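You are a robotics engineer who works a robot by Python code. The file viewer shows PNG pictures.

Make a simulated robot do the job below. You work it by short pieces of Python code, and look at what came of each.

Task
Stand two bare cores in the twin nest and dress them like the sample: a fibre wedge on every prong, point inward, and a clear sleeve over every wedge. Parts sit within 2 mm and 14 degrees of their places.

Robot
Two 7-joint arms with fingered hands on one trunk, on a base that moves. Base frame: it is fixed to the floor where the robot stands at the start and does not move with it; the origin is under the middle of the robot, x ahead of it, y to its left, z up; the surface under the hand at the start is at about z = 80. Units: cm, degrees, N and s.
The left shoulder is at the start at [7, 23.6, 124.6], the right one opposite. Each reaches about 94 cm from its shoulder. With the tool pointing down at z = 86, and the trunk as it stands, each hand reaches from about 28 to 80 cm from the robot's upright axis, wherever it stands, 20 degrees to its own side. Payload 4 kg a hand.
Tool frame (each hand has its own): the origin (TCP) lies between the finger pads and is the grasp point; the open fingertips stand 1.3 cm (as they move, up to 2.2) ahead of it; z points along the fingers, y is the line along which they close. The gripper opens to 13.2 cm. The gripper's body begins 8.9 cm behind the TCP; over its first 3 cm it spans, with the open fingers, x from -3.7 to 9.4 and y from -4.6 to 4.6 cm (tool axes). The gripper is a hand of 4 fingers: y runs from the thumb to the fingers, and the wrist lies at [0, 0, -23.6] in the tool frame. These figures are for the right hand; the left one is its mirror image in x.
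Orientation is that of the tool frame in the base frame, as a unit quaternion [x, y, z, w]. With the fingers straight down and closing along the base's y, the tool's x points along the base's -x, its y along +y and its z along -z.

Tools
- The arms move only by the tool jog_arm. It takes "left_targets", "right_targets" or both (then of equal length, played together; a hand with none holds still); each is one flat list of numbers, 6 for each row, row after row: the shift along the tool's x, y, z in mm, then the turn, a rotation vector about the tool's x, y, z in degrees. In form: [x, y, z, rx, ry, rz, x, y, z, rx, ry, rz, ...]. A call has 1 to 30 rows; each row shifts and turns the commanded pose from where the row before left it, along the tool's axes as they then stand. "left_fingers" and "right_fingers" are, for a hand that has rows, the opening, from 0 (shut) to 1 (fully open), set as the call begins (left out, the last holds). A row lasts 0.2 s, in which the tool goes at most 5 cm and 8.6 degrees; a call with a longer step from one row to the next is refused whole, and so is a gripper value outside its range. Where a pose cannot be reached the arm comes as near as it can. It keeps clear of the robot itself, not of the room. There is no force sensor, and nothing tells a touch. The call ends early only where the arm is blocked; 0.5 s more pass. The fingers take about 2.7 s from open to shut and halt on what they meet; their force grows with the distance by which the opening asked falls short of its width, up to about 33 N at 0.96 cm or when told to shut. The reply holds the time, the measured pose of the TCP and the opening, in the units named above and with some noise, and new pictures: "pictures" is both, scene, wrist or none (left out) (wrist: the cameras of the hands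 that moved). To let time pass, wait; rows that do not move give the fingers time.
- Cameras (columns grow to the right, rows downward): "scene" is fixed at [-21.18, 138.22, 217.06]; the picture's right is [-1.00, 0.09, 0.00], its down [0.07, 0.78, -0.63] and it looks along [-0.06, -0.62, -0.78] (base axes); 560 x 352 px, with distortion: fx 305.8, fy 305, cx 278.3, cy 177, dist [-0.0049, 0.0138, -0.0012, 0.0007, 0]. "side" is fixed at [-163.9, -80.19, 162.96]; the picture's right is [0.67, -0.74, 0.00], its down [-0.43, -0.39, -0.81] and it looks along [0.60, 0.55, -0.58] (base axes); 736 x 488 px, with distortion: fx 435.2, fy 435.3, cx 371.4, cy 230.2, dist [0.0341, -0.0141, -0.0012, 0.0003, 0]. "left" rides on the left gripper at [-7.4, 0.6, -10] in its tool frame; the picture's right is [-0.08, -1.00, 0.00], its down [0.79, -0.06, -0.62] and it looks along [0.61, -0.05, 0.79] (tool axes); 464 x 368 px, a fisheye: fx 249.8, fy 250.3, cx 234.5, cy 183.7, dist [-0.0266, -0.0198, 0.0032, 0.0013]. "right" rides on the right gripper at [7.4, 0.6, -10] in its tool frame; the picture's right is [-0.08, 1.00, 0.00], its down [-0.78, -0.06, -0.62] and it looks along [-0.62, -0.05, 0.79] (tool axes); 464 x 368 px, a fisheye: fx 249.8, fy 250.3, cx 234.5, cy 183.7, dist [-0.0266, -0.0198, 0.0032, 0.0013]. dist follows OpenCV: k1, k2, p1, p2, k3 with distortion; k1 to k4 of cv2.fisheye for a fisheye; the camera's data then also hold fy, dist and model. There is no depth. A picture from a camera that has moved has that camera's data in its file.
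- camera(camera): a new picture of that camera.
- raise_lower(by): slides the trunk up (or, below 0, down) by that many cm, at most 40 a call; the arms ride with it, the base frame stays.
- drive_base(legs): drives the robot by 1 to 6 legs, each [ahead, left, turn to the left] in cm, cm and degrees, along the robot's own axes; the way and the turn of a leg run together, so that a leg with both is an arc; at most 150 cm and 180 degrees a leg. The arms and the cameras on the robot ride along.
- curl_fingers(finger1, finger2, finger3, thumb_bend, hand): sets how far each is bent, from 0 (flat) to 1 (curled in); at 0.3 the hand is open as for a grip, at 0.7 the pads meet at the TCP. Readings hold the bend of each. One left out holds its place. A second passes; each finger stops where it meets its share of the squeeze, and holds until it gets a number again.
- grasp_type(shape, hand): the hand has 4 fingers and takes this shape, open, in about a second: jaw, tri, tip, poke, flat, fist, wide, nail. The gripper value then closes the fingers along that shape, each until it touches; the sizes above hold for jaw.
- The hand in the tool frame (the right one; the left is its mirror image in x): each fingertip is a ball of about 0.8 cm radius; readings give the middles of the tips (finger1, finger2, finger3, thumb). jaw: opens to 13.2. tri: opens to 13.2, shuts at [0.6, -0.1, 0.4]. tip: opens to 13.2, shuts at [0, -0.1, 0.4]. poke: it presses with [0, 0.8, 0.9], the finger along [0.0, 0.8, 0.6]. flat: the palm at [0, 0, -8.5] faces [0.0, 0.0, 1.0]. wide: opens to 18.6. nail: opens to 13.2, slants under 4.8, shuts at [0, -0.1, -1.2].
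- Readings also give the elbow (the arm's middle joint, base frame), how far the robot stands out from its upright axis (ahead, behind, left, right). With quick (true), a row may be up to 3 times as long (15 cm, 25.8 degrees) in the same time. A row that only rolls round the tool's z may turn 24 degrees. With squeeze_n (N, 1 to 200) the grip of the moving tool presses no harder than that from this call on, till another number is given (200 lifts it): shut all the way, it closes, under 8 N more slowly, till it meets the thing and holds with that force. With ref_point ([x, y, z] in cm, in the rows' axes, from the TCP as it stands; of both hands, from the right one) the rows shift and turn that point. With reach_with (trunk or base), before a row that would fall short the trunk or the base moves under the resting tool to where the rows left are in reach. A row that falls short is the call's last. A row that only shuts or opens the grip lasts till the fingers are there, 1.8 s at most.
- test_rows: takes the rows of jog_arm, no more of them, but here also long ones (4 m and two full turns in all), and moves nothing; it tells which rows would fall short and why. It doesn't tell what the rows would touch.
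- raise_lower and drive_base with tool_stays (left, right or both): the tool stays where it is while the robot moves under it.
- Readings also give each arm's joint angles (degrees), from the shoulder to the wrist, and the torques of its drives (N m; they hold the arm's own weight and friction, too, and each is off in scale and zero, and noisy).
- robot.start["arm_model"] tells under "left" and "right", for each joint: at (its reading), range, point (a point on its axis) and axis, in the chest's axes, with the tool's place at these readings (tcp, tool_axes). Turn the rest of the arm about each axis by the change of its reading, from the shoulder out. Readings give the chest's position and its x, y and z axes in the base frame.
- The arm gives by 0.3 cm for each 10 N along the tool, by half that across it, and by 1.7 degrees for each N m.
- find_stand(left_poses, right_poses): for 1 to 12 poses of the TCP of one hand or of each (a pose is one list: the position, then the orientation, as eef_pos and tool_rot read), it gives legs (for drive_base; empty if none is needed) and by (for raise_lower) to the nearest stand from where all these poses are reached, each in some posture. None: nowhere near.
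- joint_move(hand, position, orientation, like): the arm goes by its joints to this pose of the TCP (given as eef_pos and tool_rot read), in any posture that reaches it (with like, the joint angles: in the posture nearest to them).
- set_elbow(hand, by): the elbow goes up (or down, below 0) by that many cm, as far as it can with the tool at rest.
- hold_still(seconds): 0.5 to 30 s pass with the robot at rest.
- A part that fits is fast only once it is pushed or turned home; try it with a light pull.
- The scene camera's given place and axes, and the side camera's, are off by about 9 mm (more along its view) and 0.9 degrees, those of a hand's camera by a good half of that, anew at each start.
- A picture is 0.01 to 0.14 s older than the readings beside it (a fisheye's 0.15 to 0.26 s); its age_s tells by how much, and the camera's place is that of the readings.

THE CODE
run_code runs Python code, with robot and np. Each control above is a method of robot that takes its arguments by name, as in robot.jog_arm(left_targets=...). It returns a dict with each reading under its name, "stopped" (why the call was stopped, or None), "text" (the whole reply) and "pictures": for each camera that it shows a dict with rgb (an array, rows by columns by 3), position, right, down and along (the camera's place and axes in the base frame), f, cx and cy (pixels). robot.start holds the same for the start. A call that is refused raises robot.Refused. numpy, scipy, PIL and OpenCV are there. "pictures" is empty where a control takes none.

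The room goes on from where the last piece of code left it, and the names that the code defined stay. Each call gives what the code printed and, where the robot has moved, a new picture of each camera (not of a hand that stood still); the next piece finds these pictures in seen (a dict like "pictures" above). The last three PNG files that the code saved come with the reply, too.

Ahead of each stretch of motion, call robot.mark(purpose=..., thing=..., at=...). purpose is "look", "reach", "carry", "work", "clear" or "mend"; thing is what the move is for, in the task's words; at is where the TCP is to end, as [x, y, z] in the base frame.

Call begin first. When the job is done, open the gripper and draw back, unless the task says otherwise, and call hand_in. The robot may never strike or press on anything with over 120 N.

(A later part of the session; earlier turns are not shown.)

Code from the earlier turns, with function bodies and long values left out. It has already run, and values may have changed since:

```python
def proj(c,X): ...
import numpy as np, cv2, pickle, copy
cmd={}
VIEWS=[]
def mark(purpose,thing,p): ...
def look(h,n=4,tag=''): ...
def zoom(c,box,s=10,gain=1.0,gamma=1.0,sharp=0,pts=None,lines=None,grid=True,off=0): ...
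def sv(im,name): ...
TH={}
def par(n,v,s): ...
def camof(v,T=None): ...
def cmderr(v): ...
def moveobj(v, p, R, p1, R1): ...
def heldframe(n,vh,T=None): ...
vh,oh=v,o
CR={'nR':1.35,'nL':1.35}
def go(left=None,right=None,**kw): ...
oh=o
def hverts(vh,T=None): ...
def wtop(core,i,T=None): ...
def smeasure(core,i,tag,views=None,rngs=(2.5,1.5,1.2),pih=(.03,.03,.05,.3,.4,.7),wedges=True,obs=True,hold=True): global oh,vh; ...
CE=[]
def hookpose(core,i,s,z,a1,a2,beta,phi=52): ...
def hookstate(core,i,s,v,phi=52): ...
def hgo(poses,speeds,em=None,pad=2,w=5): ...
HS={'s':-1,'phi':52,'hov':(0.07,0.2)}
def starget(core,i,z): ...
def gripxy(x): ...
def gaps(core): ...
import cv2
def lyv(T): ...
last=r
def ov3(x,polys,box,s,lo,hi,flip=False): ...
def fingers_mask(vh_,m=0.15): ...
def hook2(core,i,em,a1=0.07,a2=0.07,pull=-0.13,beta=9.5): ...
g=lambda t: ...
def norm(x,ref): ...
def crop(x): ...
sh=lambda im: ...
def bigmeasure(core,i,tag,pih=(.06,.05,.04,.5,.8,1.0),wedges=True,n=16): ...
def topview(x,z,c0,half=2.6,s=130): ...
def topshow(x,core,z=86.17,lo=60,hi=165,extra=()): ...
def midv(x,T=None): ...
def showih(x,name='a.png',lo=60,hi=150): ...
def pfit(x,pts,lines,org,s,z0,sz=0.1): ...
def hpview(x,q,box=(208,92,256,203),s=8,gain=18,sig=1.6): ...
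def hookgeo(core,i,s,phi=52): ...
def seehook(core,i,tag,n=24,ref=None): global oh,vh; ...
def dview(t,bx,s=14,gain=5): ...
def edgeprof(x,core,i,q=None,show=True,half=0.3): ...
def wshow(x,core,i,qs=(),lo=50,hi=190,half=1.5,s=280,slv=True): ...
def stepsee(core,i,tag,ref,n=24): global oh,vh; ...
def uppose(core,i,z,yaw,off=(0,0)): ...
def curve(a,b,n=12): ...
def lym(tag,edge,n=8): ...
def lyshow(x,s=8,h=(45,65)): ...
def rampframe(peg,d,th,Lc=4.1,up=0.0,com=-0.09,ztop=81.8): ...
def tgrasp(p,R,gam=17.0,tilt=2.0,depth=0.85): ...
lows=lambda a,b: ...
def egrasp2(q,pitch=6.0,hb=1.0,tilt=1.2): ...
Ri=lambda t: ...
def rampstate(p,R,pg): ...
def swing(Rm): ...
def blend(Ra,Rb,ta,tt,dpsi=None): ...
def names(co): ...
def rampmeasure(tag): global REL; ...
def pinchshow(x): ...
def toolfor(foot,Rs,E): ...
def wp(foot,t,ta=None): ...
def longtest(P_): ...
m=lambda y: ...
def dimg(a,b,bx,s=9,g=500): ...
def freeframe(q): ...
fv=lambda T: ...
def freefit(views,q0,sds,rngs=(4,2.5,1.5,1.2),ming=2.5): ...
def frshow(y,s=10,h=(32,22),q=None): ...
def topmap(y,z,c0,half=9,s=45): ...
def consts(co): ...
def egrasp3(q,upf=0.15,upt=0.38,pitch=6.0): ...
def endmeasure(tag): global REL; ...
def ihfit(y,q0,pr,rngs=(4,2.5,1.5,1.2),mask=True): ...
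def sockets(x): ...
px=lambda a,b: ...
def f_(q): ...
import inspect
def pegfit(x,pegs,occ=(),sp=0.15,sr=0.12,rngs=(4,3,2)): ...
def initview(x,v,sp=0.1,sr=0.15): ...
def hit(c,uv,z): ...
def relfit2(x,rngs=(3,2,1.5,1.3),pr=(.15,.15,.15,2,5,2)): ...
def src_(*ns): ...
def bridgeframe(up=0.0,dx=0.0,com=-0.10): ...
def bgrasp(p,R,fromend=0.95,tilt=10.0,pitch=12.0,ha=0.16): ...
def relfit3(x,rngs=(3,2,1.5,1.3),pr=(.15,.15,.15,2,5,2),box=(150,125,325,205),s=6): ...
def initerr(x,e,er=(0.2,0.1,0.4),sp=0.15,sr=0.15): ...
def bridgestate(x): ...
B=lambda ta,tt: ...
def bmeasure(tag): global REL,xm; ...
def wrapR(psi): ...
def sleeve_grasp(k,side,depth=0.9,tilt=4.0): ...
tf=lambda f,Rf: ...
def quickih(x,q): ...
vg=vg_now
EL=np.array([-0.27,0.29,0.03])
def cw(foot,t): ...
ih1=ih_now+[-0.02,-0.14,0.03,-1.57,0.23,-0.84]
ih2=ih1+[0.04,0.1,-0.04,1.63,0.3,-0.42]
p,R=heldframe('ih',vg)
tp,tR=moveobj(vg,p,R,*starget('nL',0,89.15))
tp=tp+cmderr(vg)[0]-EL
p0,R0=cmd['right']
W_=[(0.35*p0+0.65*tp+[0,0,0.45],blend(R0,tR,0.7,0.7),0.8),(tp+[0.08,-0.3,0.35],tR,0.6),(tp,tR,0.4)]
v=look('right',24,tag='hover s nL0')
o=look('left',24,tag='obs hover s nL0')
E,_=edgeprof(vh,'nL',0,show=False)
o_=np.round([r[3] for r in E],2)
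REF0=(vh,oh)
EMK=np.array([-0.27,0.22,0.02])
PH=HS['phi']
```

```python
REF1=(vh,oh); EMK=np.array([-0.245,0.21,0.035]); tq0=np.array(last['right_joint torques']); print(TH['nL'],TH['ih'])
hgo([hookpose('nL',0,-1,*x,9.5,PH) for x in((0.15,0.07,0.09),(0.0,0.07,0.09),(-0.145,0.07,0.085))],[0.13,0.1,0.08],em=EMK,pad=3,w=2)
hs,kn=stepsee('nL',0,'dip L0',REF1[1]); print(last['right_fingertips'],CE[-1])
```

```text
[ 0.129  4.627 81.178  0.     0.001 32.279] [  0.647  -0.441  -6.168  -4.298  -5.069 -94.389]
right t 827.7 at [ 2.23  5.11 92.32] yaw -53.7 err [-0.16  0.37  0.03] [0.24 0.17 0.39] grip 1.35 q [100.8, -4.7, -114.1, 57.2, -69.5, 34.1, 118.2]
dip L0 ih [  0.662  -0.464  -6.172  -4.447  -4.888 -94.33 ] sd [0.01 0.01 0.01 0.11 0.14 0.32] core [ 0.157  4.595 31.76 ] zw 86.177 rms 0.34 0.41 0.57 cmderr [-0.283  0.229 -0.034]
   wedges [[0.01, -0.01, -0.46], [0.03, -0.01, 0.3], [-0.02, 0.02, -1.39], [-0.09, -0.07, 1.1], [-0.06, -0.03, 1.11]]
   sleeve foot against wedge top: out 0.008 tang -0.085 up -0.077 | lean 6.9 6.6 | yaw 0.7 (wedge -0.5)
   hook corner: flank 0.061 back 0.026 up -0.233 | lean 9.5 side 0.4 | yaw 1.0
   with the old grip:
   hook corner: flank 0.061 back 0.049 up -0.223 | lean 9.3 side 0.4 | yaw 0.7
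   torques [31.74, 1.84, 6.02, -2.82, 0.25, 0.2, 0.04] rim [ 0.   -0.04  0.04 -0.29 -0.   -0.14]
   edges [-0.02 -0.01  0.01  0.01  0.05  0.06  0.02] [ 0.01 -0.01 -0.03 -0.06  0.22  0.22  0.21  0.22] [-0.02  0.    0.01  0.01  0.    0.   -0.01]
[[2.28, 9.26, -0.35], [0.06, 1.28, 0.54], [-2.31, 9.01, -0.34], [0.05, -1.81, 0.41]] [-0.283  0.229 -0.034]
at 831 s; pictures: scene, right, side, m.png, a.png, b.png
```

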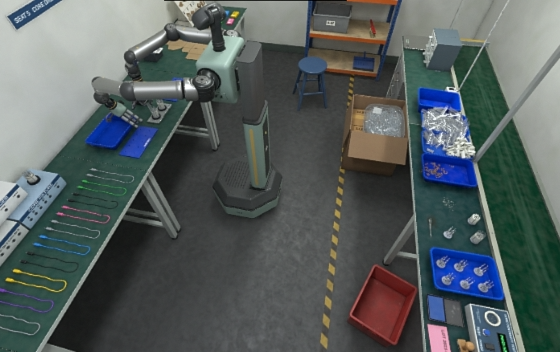

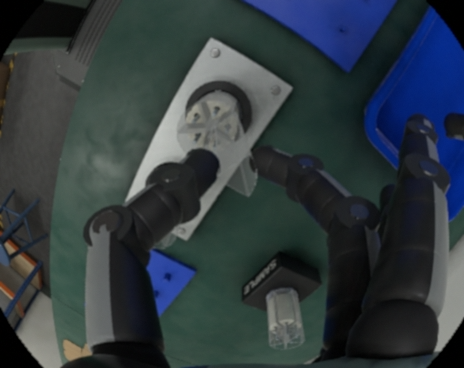

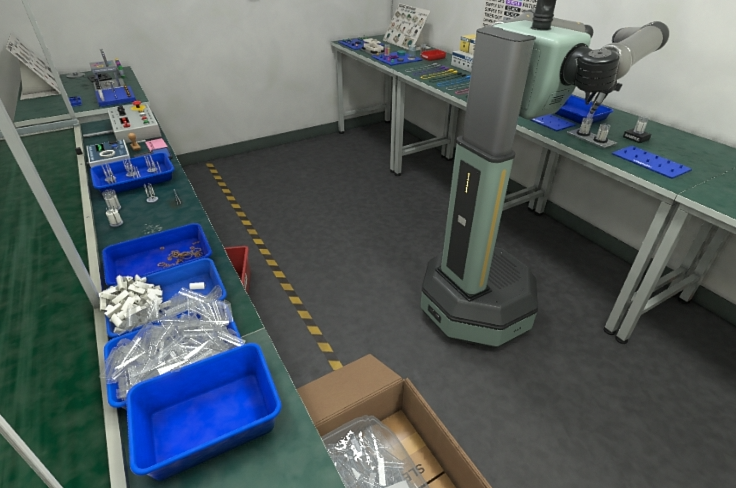

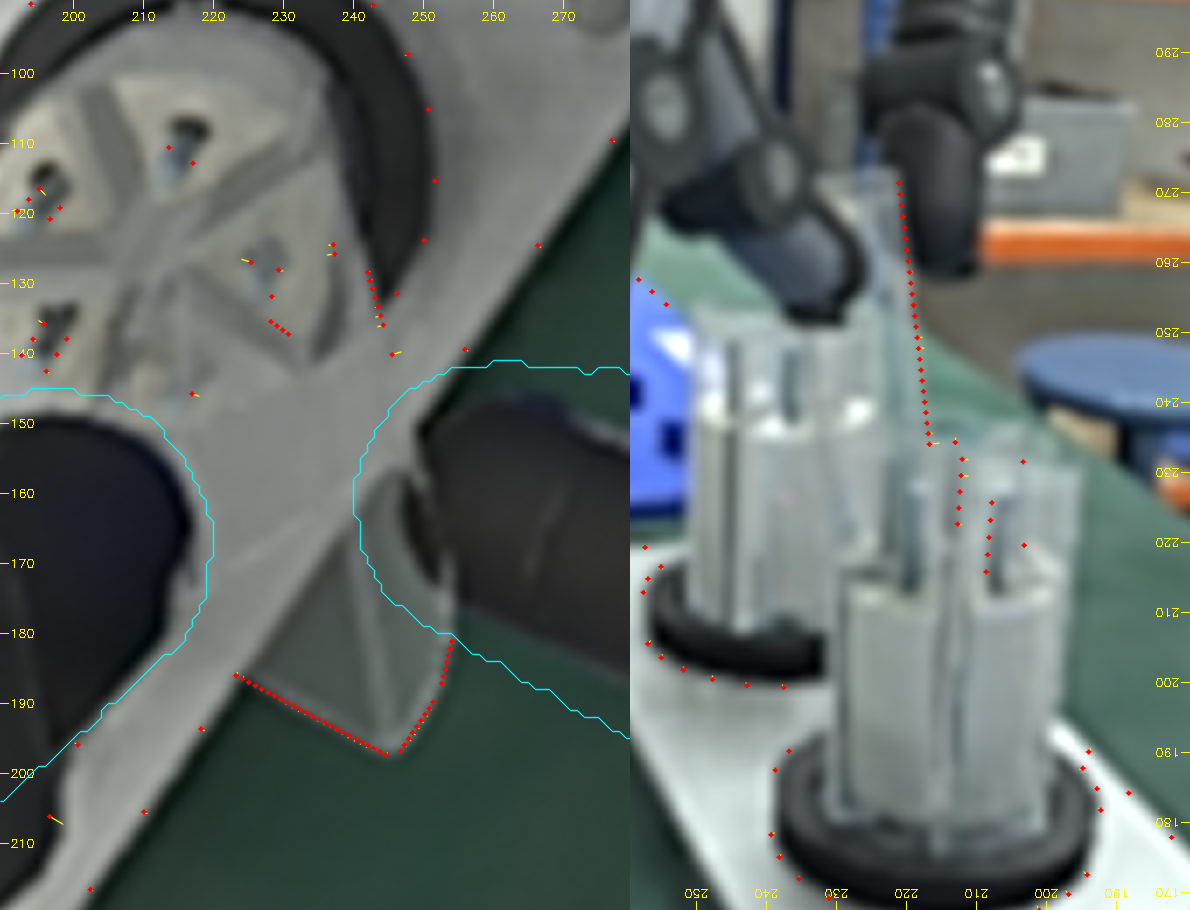

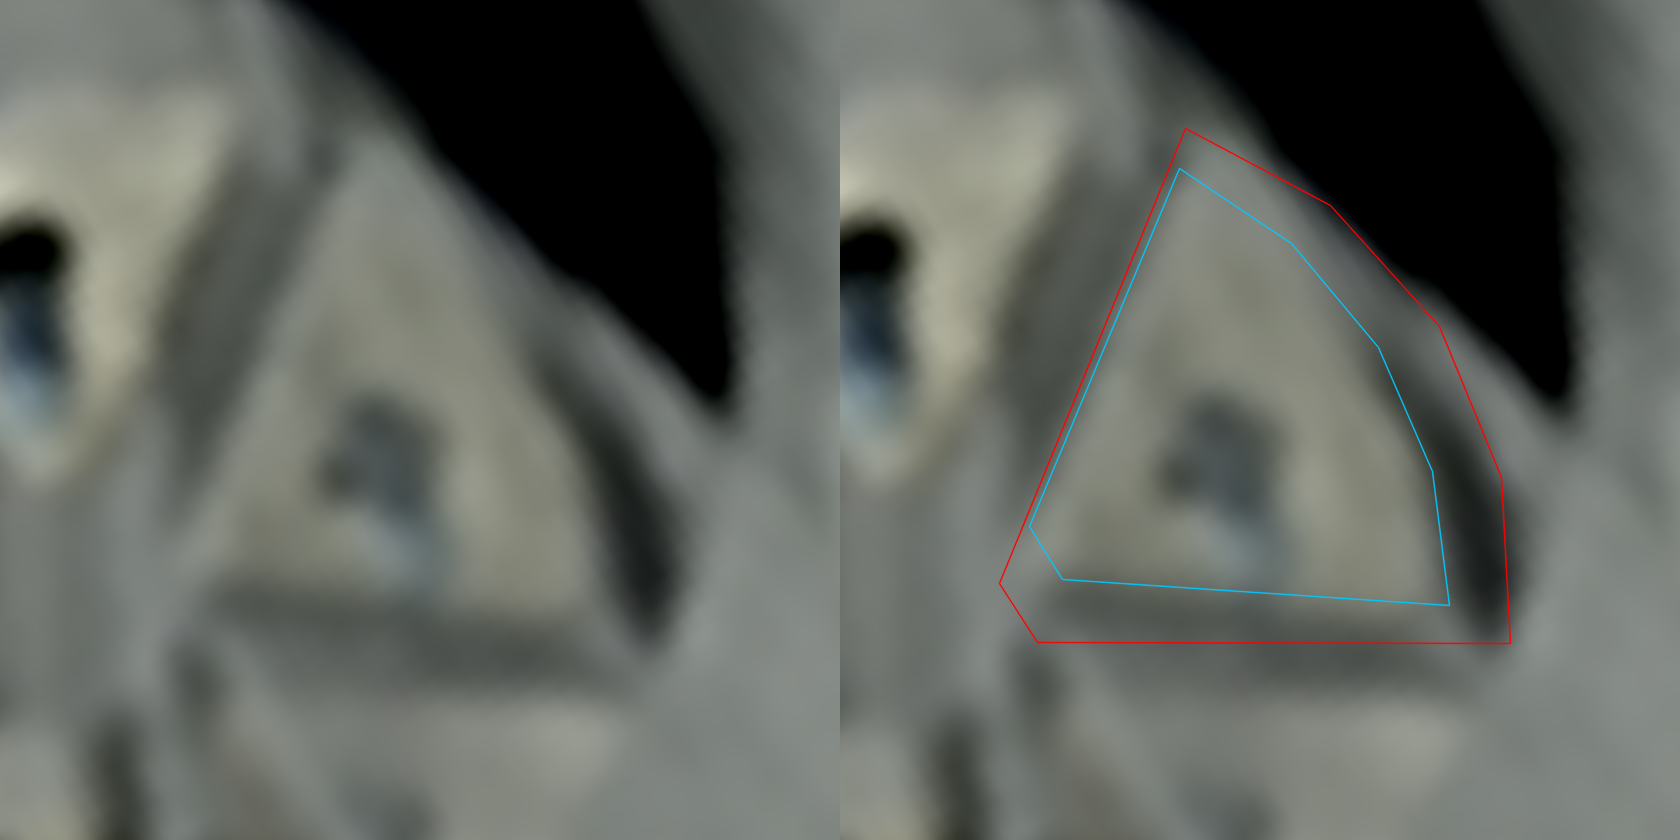

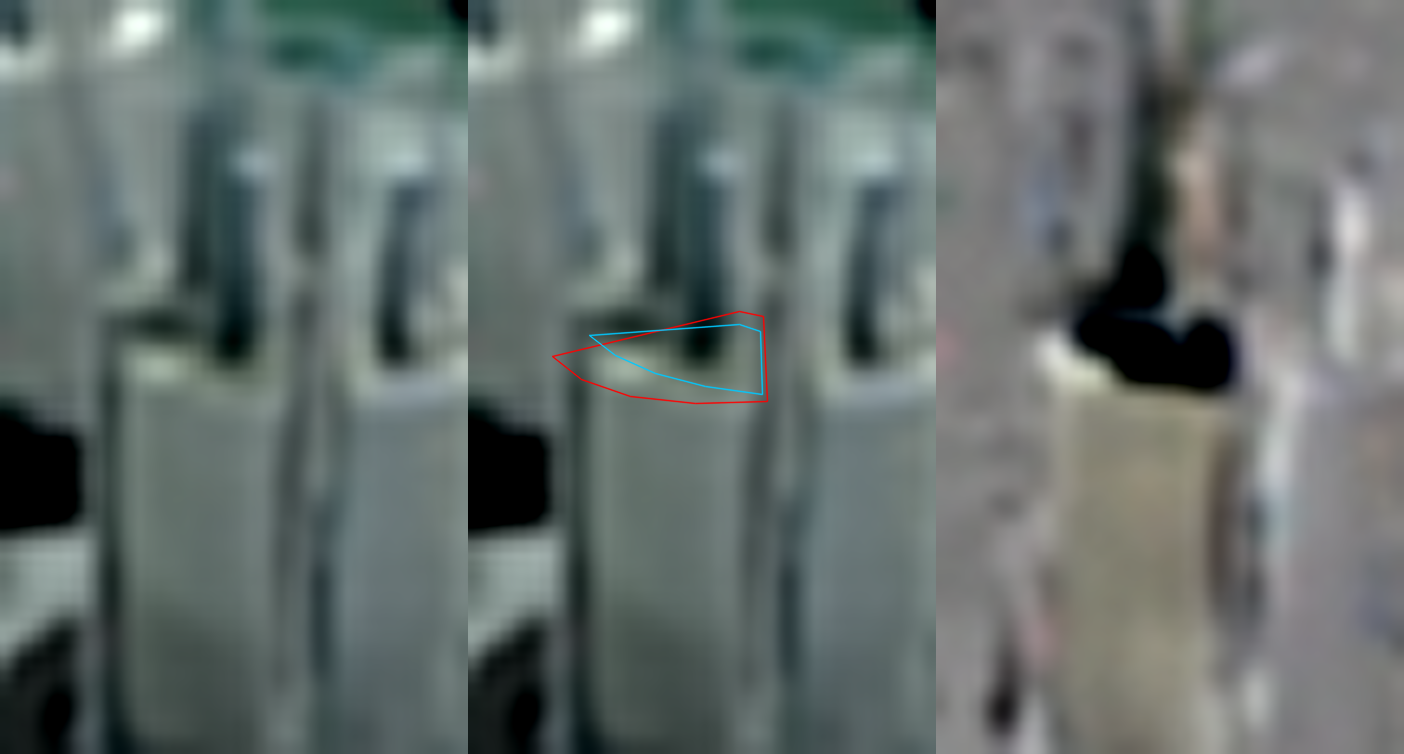

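```python
REF2=(vh,oh); EMK=np.array([-0.26,0.215,0.0]); TH['nL'][:2]=(0.135,4.615); TH['nL'][5]=32.15; TH['zw'][0]=86.17
hgo([hookpose('nL',0,-1,*x,9.5,PH) for x in((-0.165,0.0,-0.03),(-0.165,-0.14,-0.15))],[0.1,0.1],em=EMK,pad=3,w=2)
hs,kn=stepsee('nL',0,'pull L0',REF2[1]); print(last['right_fingertips'],CE[-1])
```

```text
right t 832.4 at [ 2.05  5.07 92.35] yaw -54.4 err [-0.07  0.13  0.04] [0.26 0.14 0.23] grip 1.24 q [100.6, -4.2, -113.3, 57.9, -69.5, 33.5, 119.3]
pull L0 ih [  0.673  -0.446  -6.175  -4.609  -5.225 -94.082] sd [0.02 0.01 0.01 0.11 0.14 0.32] core [ 0.152  4.583 31.803] zw 86.178 rms 0.31 0.52 0.16 cmderr [-0.146  0.17   0.004]
   wedges [[0.01, -0.01, -0.56], [0.03, -0.01, 0.3], [-0.02, 0.02, -1.39], [-0.09, -0.07, 1.1], [-0.06, -0.03, 1.11]]
   sleeve foot against wedge top: out 0.003 tang 0.167 up -0.023 | lean 7.1 6.7 | yaw 0.2 (wedge -0.6)
   hook corner: flank -0.135 back -0.062 up -0.182 | lean 9.7 side 0.3 | yaw 0.5
   with the old grip:
   hook corner: flank -0.132 back -0.067 up -0.169 | lean 9.6 side -0.0 | yaw -0.1
   torques [32.95, 1.3, 6.39, -3.02, 0.29, 0.24, 0.04] rim [ 0.   -0.03  0.   -0.57 -0.    0.12]
   edges [-0.02  0.02  0.03  0.03  0.06  0.04  0.06] [-0.04 -0.02 -0.03 -0.02  0.22  0.22  0.22  0.22] [-0.03 -0.04 -0.02 -0.01 -0.02 -0.01 -0.02]
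[[2.28, 9.26, -0.35], [-0.06, 1.39, 0.57], [-2.31, 9.01, -0.34], [0.05, -1.81, 0.41]] [-0.146  0.17   0.004]
at 836 s; pictures: scene, side, m.png, a.png, b.png
```

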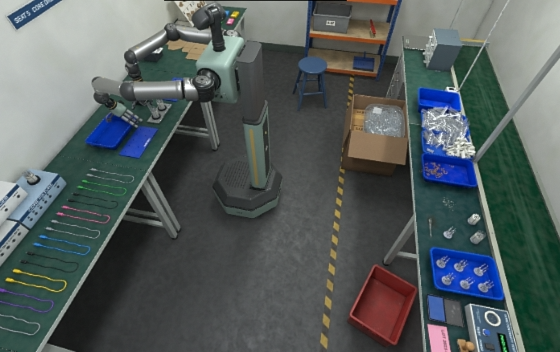

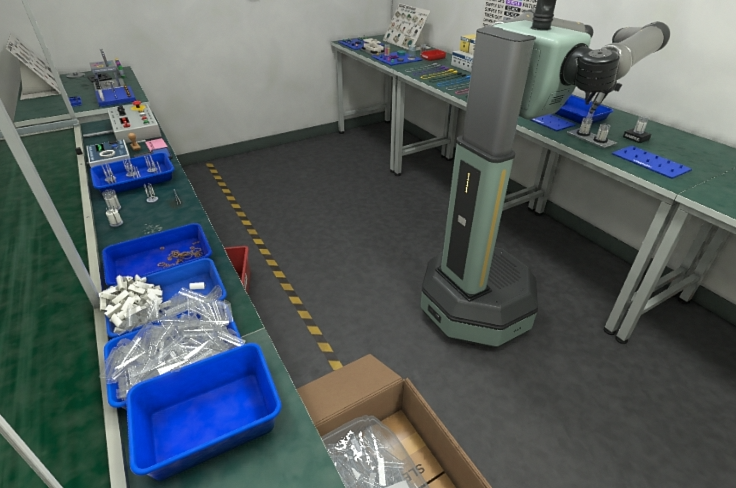

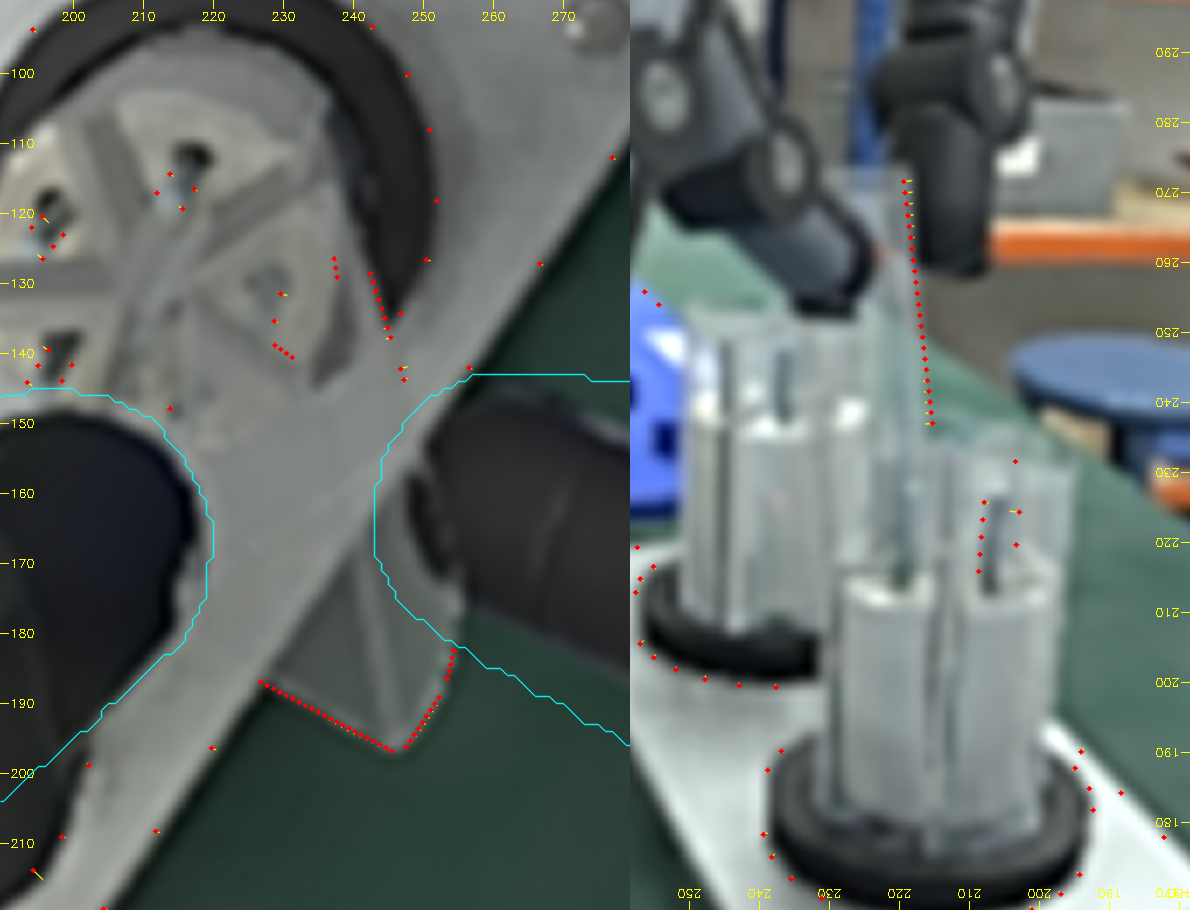

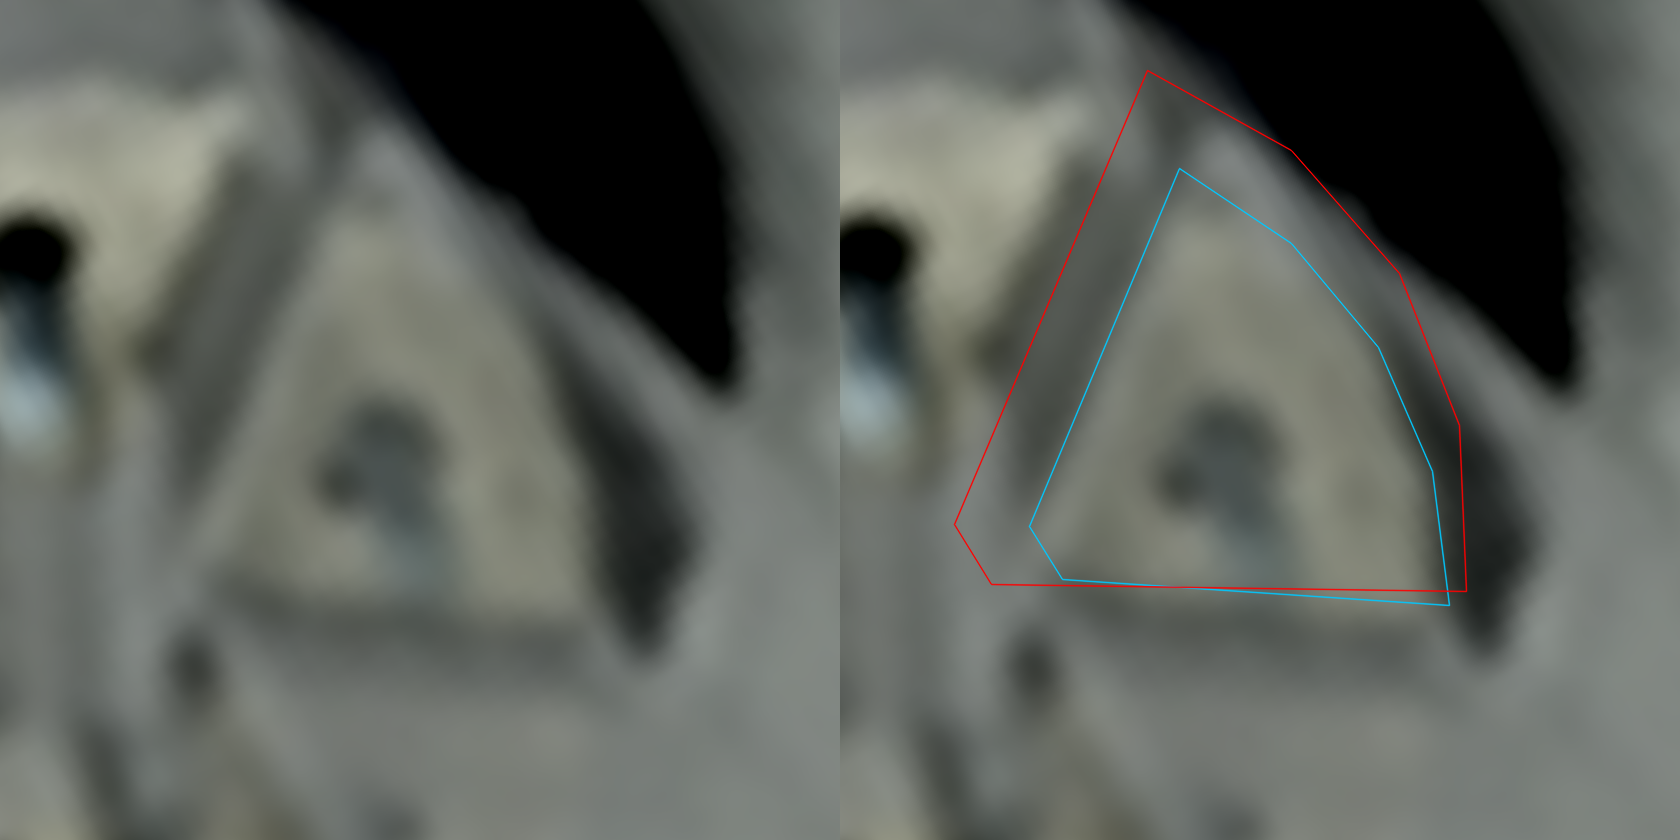

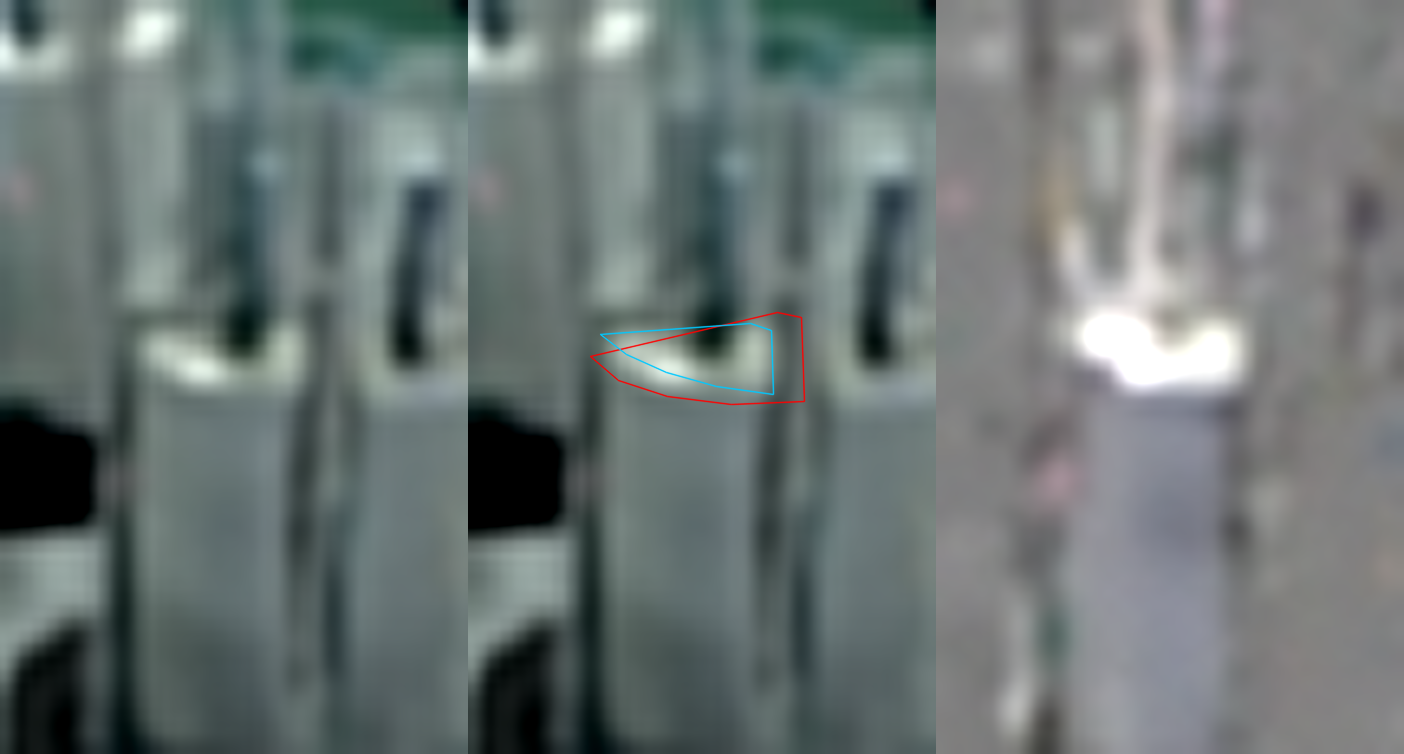

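```python
REF3=(vh,oh)
def strip(obs,core,i,s=16,lo=60,hi=240):
    out=[]
    for v_,o_ in obs:
        W=wtop(core,i); w=proj(camof(o_),W.mean(0)); M=np.array([[1/s,0,w[0]-14],[0,1/s,w[1]-14]]); im=o_['rgbf'].astype(np.float32); im=im/im[150:200,215:260].mean()*REF0[1]['rgbf'][150:200,215:260].mean()
        Z=cv2.warpAffine(im,M,(28*s,36*s),flags=cv2.INTER_CUBIC|cv2.WARP_INVERSE_MAP); Z=Z+1.0*(Z-cv2.GaussianBlur(Z,(0,0),1.2*s)); out.append(np.clip((Z-lo)/(hi-lo)*255,0,255).astype(np.uint8)[::-1,::-1])
    return np.hstack(out)
def tops(obs,core,i,s=160,half=1.5,lo=50,hi=180):
    out=[]
    for v_,o_ in obs:
        im,f=topview(v_,86.17,wtop(core,i).mean(0)[:2],half=half,s=s); im=im.astype(np.float32); im=im+1.2*(im-cv2.GaussianBlur(im,(0,0),0.12*s)); out.append(np.clip((im-lo)/(hi-lo)*255,0,255).astype(np.uint8))
    return np.hstack(out)
SEQ=[REF0,REF1,REF2,REF3]; sv(strip(SEQ,'nL',0),'a.png'); sv(tops(SEQ,'nL',0),'b.png')
sv(np.hstack([zoom(v_,(205,100,268,203),7,gain=1.5,sharp=1.5,grid=False) for v_,o_ in SEQ]),'c.png')
```

```text
at 836 s; pictures: a.png, b.png, c.png
```

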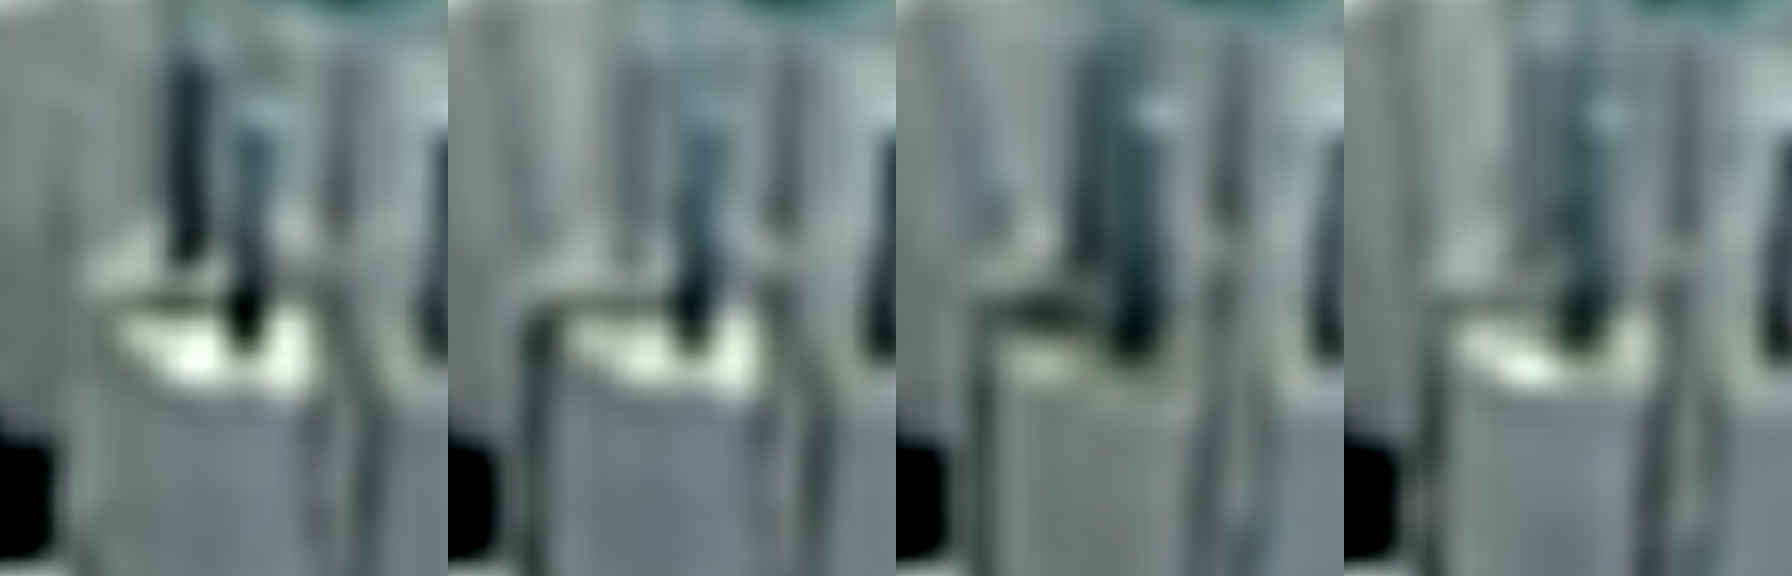

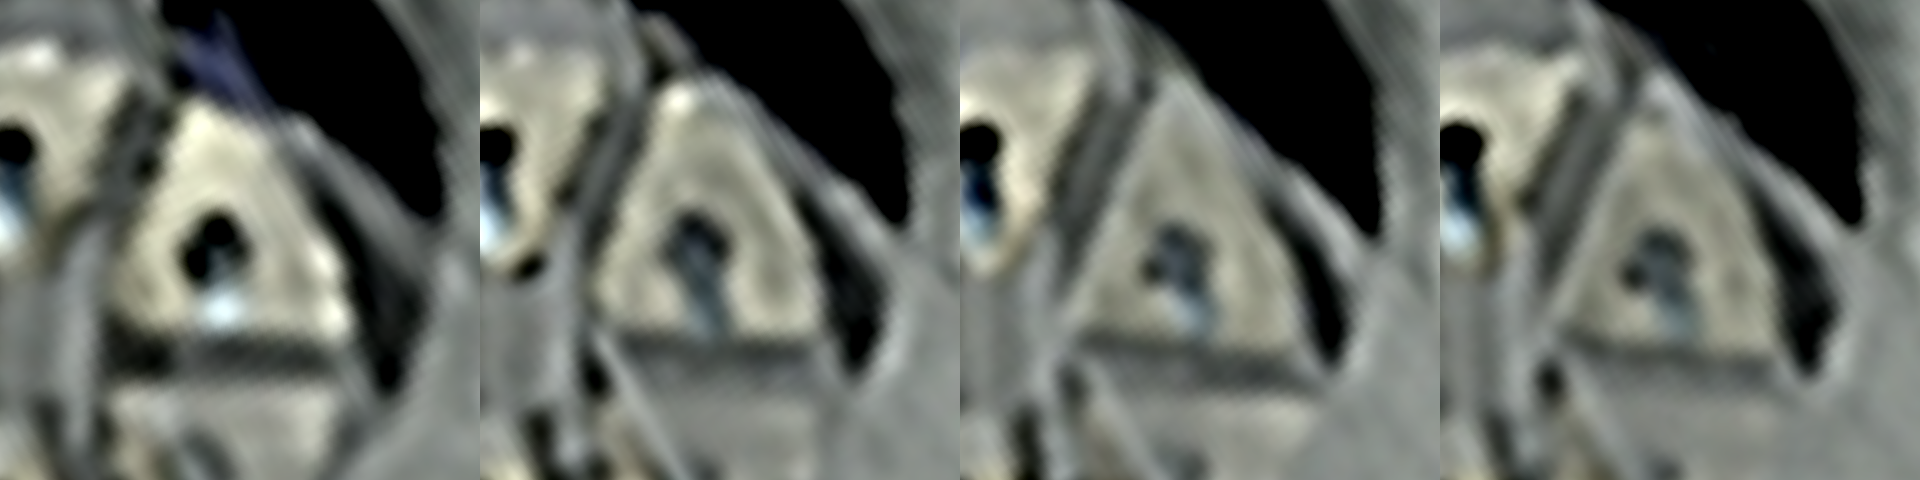

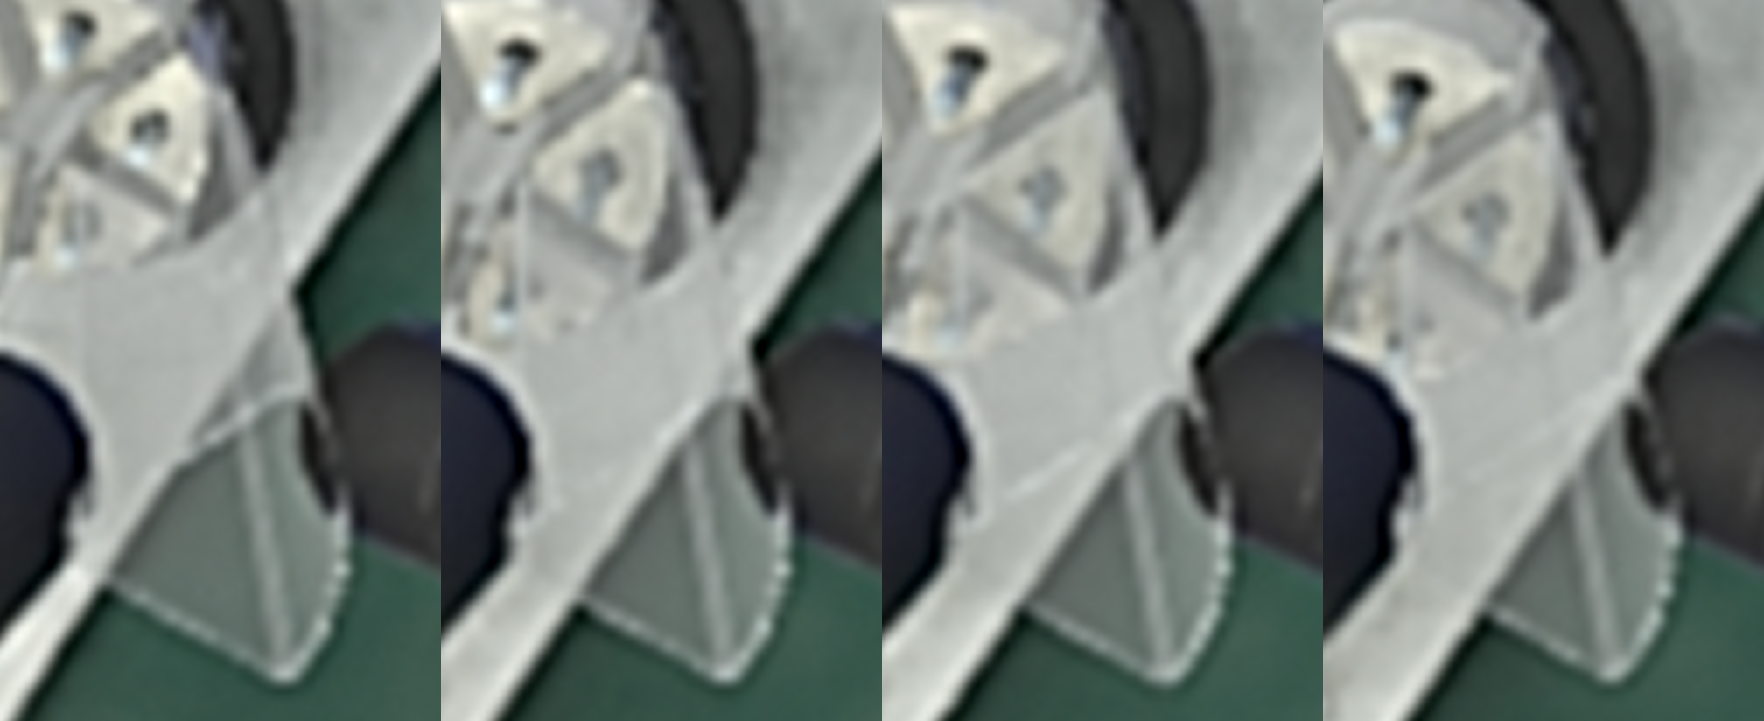

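```python
EMK=np.array([-0.22,0.2,0.005]); TH['nL'][:2]=(0.14,4.605); TH['nL'][5]=32.1; TH['zw'][0]=86.17
hgo([hookpose('nL',0,-1,*x,be,PH) for x,be in(((-0.21,-0.11,-0.13),9.5),((-0.31,-0.10,-0.12),9.0),((-0.41,-0.08,-0.10),8.2))],[0.06,0.06,0.08],em=EMK,pad=3,w=1.5)
hs,kn=stepsee('nL',0,'down L0',REF3[1]); print(last['right_fingertips'],CE[-1]); REF4=(vh,oh)
SEQ=[REF1,REF2,REF3,REF4]; sv(strip(SEQ,'nL',0),'a.png'); sv(tops(SEQ,'nL',0),'b.png')
```

```text
right t 837.8 at [ 1.88  5.28 92.21] yaw -54.4 err [-0.14  0.36  0.15] [0.41 0.3  0.04] grip 1.25 q [101.4, -3.5, -114.3, 60.9, -67.2, 32.3, 121.9]
down L0 ih [  0.652  -0.452  -6.199  -4.522  -5.48  -94.082] sd [0.02 0.01 0.01 0.11 0.14 0.33] core [ 0.161  4.589 31.961] zw 86.174 rms 0.47 0.48 0.34 cmderr [-0.104  0.219  0.084]
   wedges [[0.0, -0.01, -0.39], [0.03, -0.01, 0.3], [-0.02, 0.02, -1.39], [-0.09, -0.07, 1.1], [-0.06, -0.03, 1.11]]
   sleeve foot against wedge top: out 0.033 tang 0.155 up -0.227 | lean 6.0 5.9 | yaw 0.0 (wedge -0.4)
   hook corner: flank -0.137 back -0.039 up -0.362 | lean 8.3 side 0.4 | yaw 0.3
   with the old grip:
   hook corner: flank -0.128 back -0.024 up -0.336 | lean 8.5 side -0.0 | yaw -0.1
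   torques [31.19, 1.83, 6.34, -2.6, 0.18, 0.19, 0.04] rim [ 0.   -0.02  0.02 -1.2  -0.    0.39]
   edges [-0.22 -0.04  0.    0.04  0.    0.02  0.02] [-0.04 -0.05 -0.01 -0.03 -0.04  0.22  0.22  0.22] [-0.05 -0.02 -0.02 -0.02 -0.01 -0.02  0.  ]
[[2.28, 9.26, -0.35], [-0.06, 1.39, 0.56], [-2.31, 9.01, -0.34], [-0.05, -1.68, 0.26]] [-0.104  0.219  0.084]
at 838 s; pictures: scene, side, m.png, a.png, b.png
```

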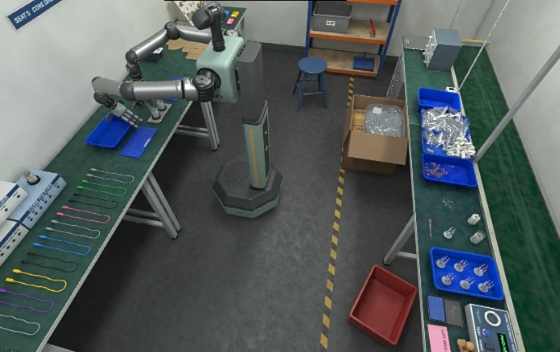

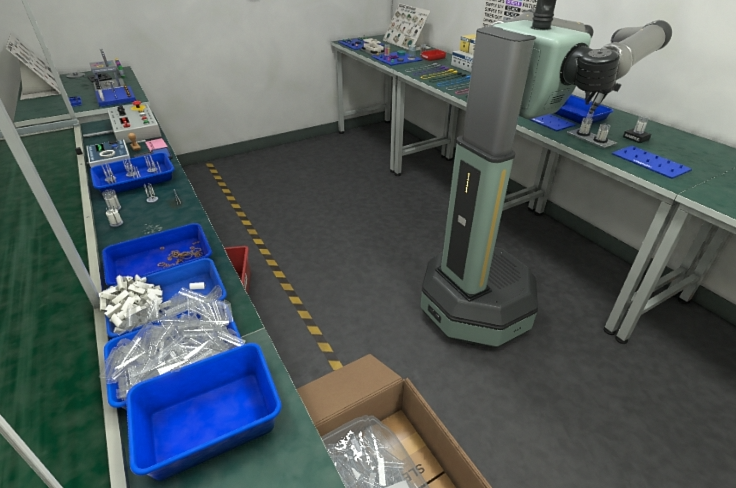

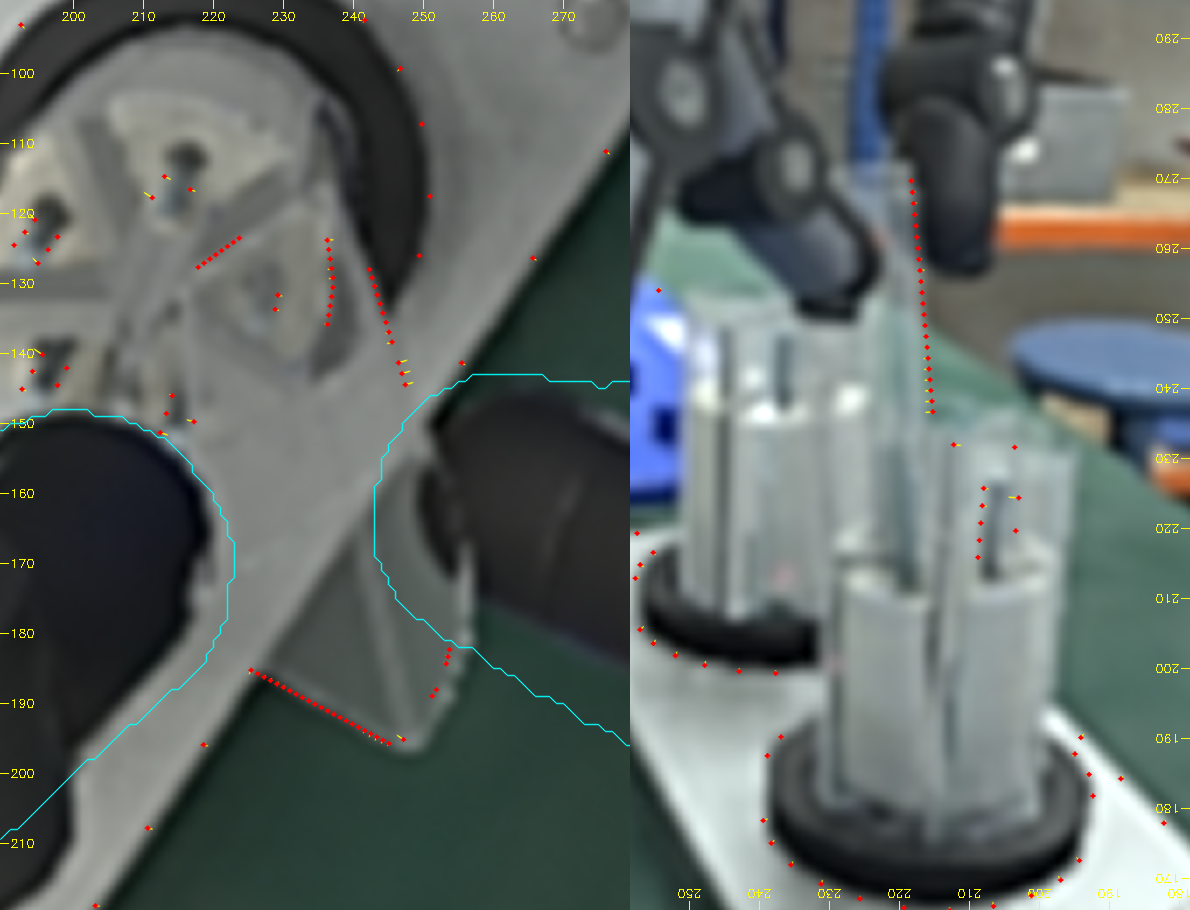

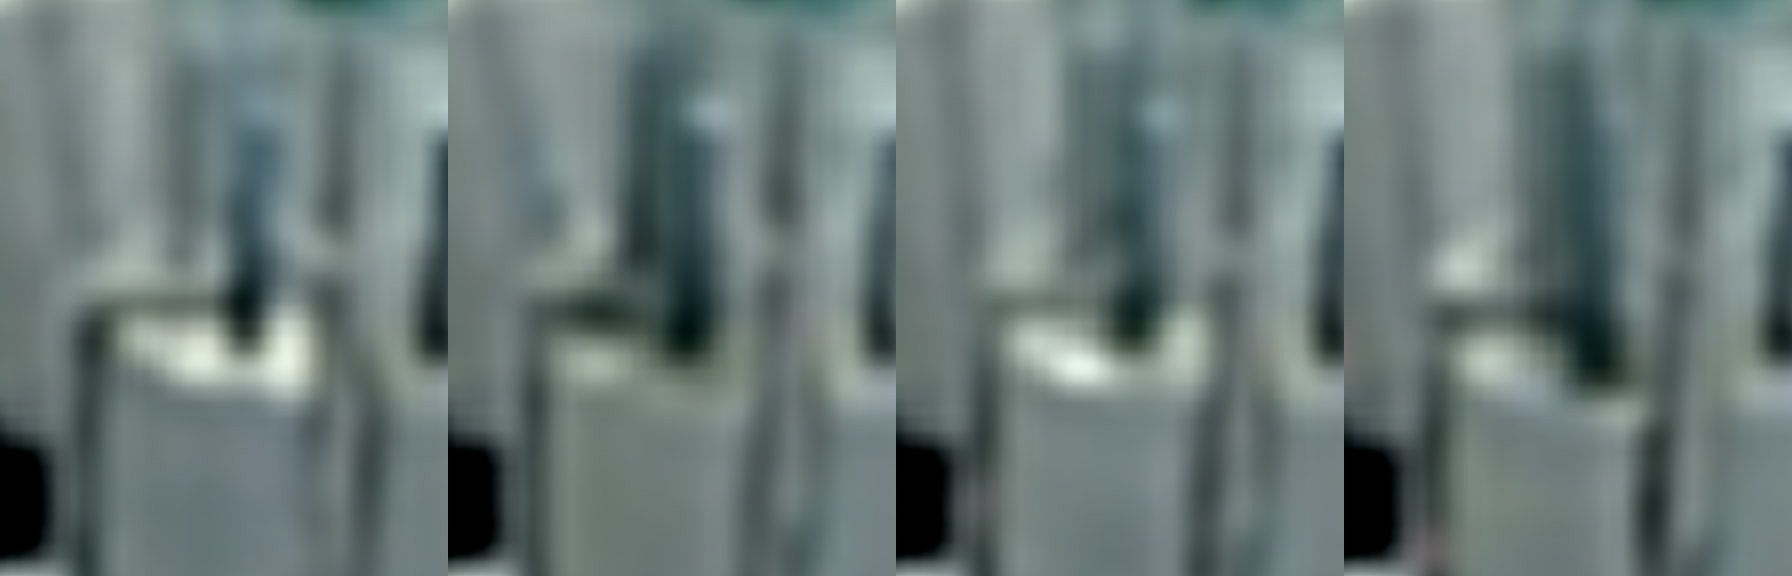

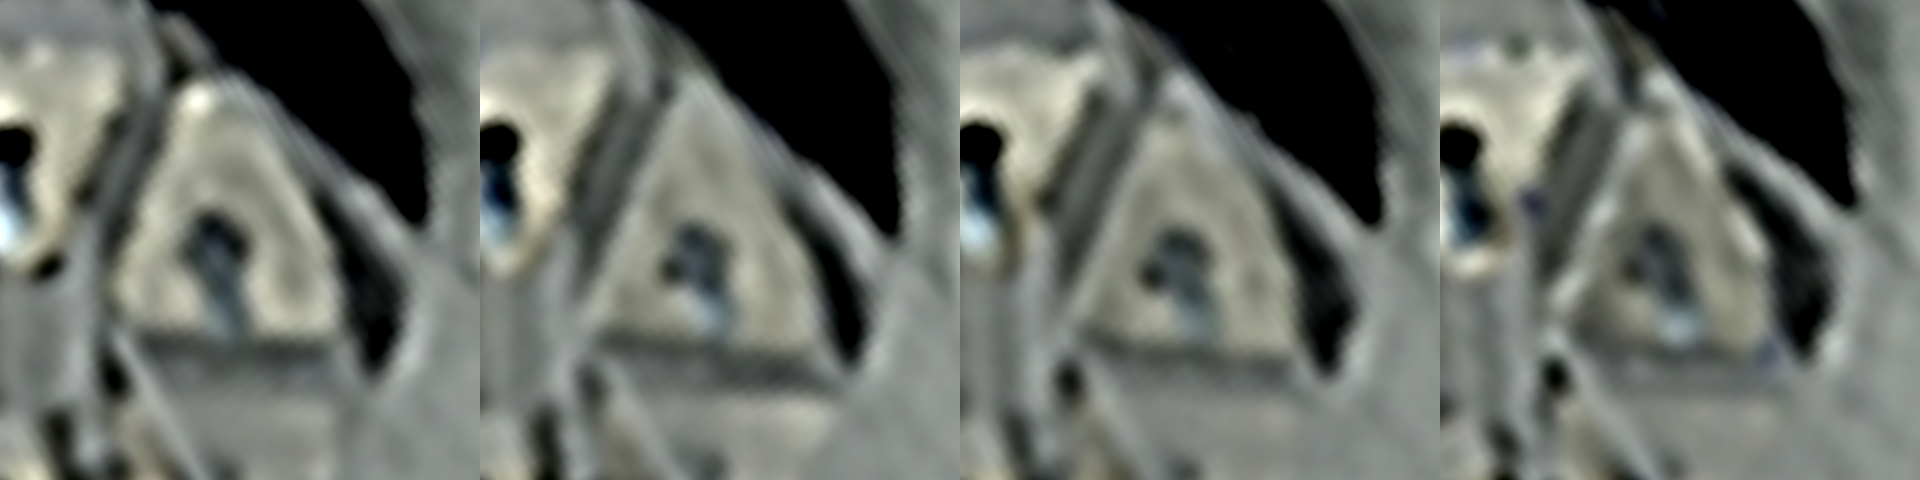

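```python
VD={y['id']:y for y in (VIEWS.values() if isinstance(VIEWS,dict) else VIEWS)}
for j in(472,474,476,478,480,482): y=VD[j]; print(y['tag'],y['read']['right_joint torques'][:5],cmderr(y)[0],y['read']['right_fingertips'][1],y['read']['right_fingertips'][3])
for y,_ in(REF0,REF1,REF2,REF3,REF4): print(y['tag'],y['read']['right_joint torques'][:5],cmderr(y),y['read']['right_fingertips'][1],y['read']['right_fingertips'][3])
S1=[(VD[j],VD[j+1]) for j in(474,476,478,480)]; sv(tops(S1,'nR',1),'b.png'); sv(strip(S1,'nR',1),'a.png')
sv(np.hstack([zoom(v_,(205,100,268,203),7,gain=1.5,sharp=1.5,grid=False) for v_,o_ in(REF1,REF2,REF3,REF4)]),'c.png')
```

```text
lean R1 d [31.49, 1.47, 7.43, -2.6, -0.17] [-0.303  0.151 -0.038] [-0.05, 1.43, 0.48] [0.06, -1.79, 0.31]
dip4 [31.01, 1.44, 7.25, -2.5, -0.12] [-0.329  0.228 -0.051] [-0.05, 1.43, 0.48] [0.06, -1.79, 0.31]
pull4 [31.11, 1.19, 7.25, -2.82, -0.11] [-0.317  0.309  0.01 ] [-0.05, 1.43, 0.48] [0.06, -1.79, 0.31]
down4 [29.94, 1.57, 6.82, -2.95, -0.08] [-0.253  0.258  0.025] [-0.05, 1.43, 0.48] [0.06, -1.79, 0.31]
up4 [31.11, 0.93, 7.31, -2.88, 0.03] [-0.197  0.255  0.048] [-0.05, 1.43, 0.48] [0.06, -1.79, 0.31]
deep [32.29, 1.43, 7.77, -2.31, 0.16] [-0.253  0.345 -0.024] [-0.05, 1.43, 0.48] [0.06, -1.79, 0.31]
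hover s nL0 [33.17, 1.53, 6.38, -3.2, 0.31] (array([-0.269,  0.168,  0.042]), array([0.159, 0.119, 0.191])) [0.06, 1.28, 0.54] [0.05, -1.81, 0.41]
lean L0 [33.2, 1.61, 6.34, -3.12, 0.27] (array([-0.226,  0.223,  0.037]), array([0.42 , 0.098, 0.05 ])) [0.06, 1.28, 0.54] [0.05, -1.81, 0.41]
dip L0 [31.74, 1.84, 6.02, -2.82, 0.25] (array([-0.283,  0.229, -0.034]), array([0.135, 0.017, 0.51 ])) [0.06, 1.28, 0.54] [0.05, -1.81, 0.41]
pull L0 [32.95, 1.3, 6.39, -3.02, 0.29] (array([-0.146,  0.17 ,  0.004]), array([0.222, 0.158, 0.282])) [-0.06, 1.39, 0.57] [0.05, -1.81, 0.41]
down L0 [31.19, 1.83, 6.34, -2.6, 0.18] (array([-0.104,  0.219,  0.084]), array([0.354, 0.499, 0.137])) [-0.06, 1.39, 0.56] [-0.05, -1.68, 0.26]
at 838 s; pictures: b.png, a.png, c.png
```

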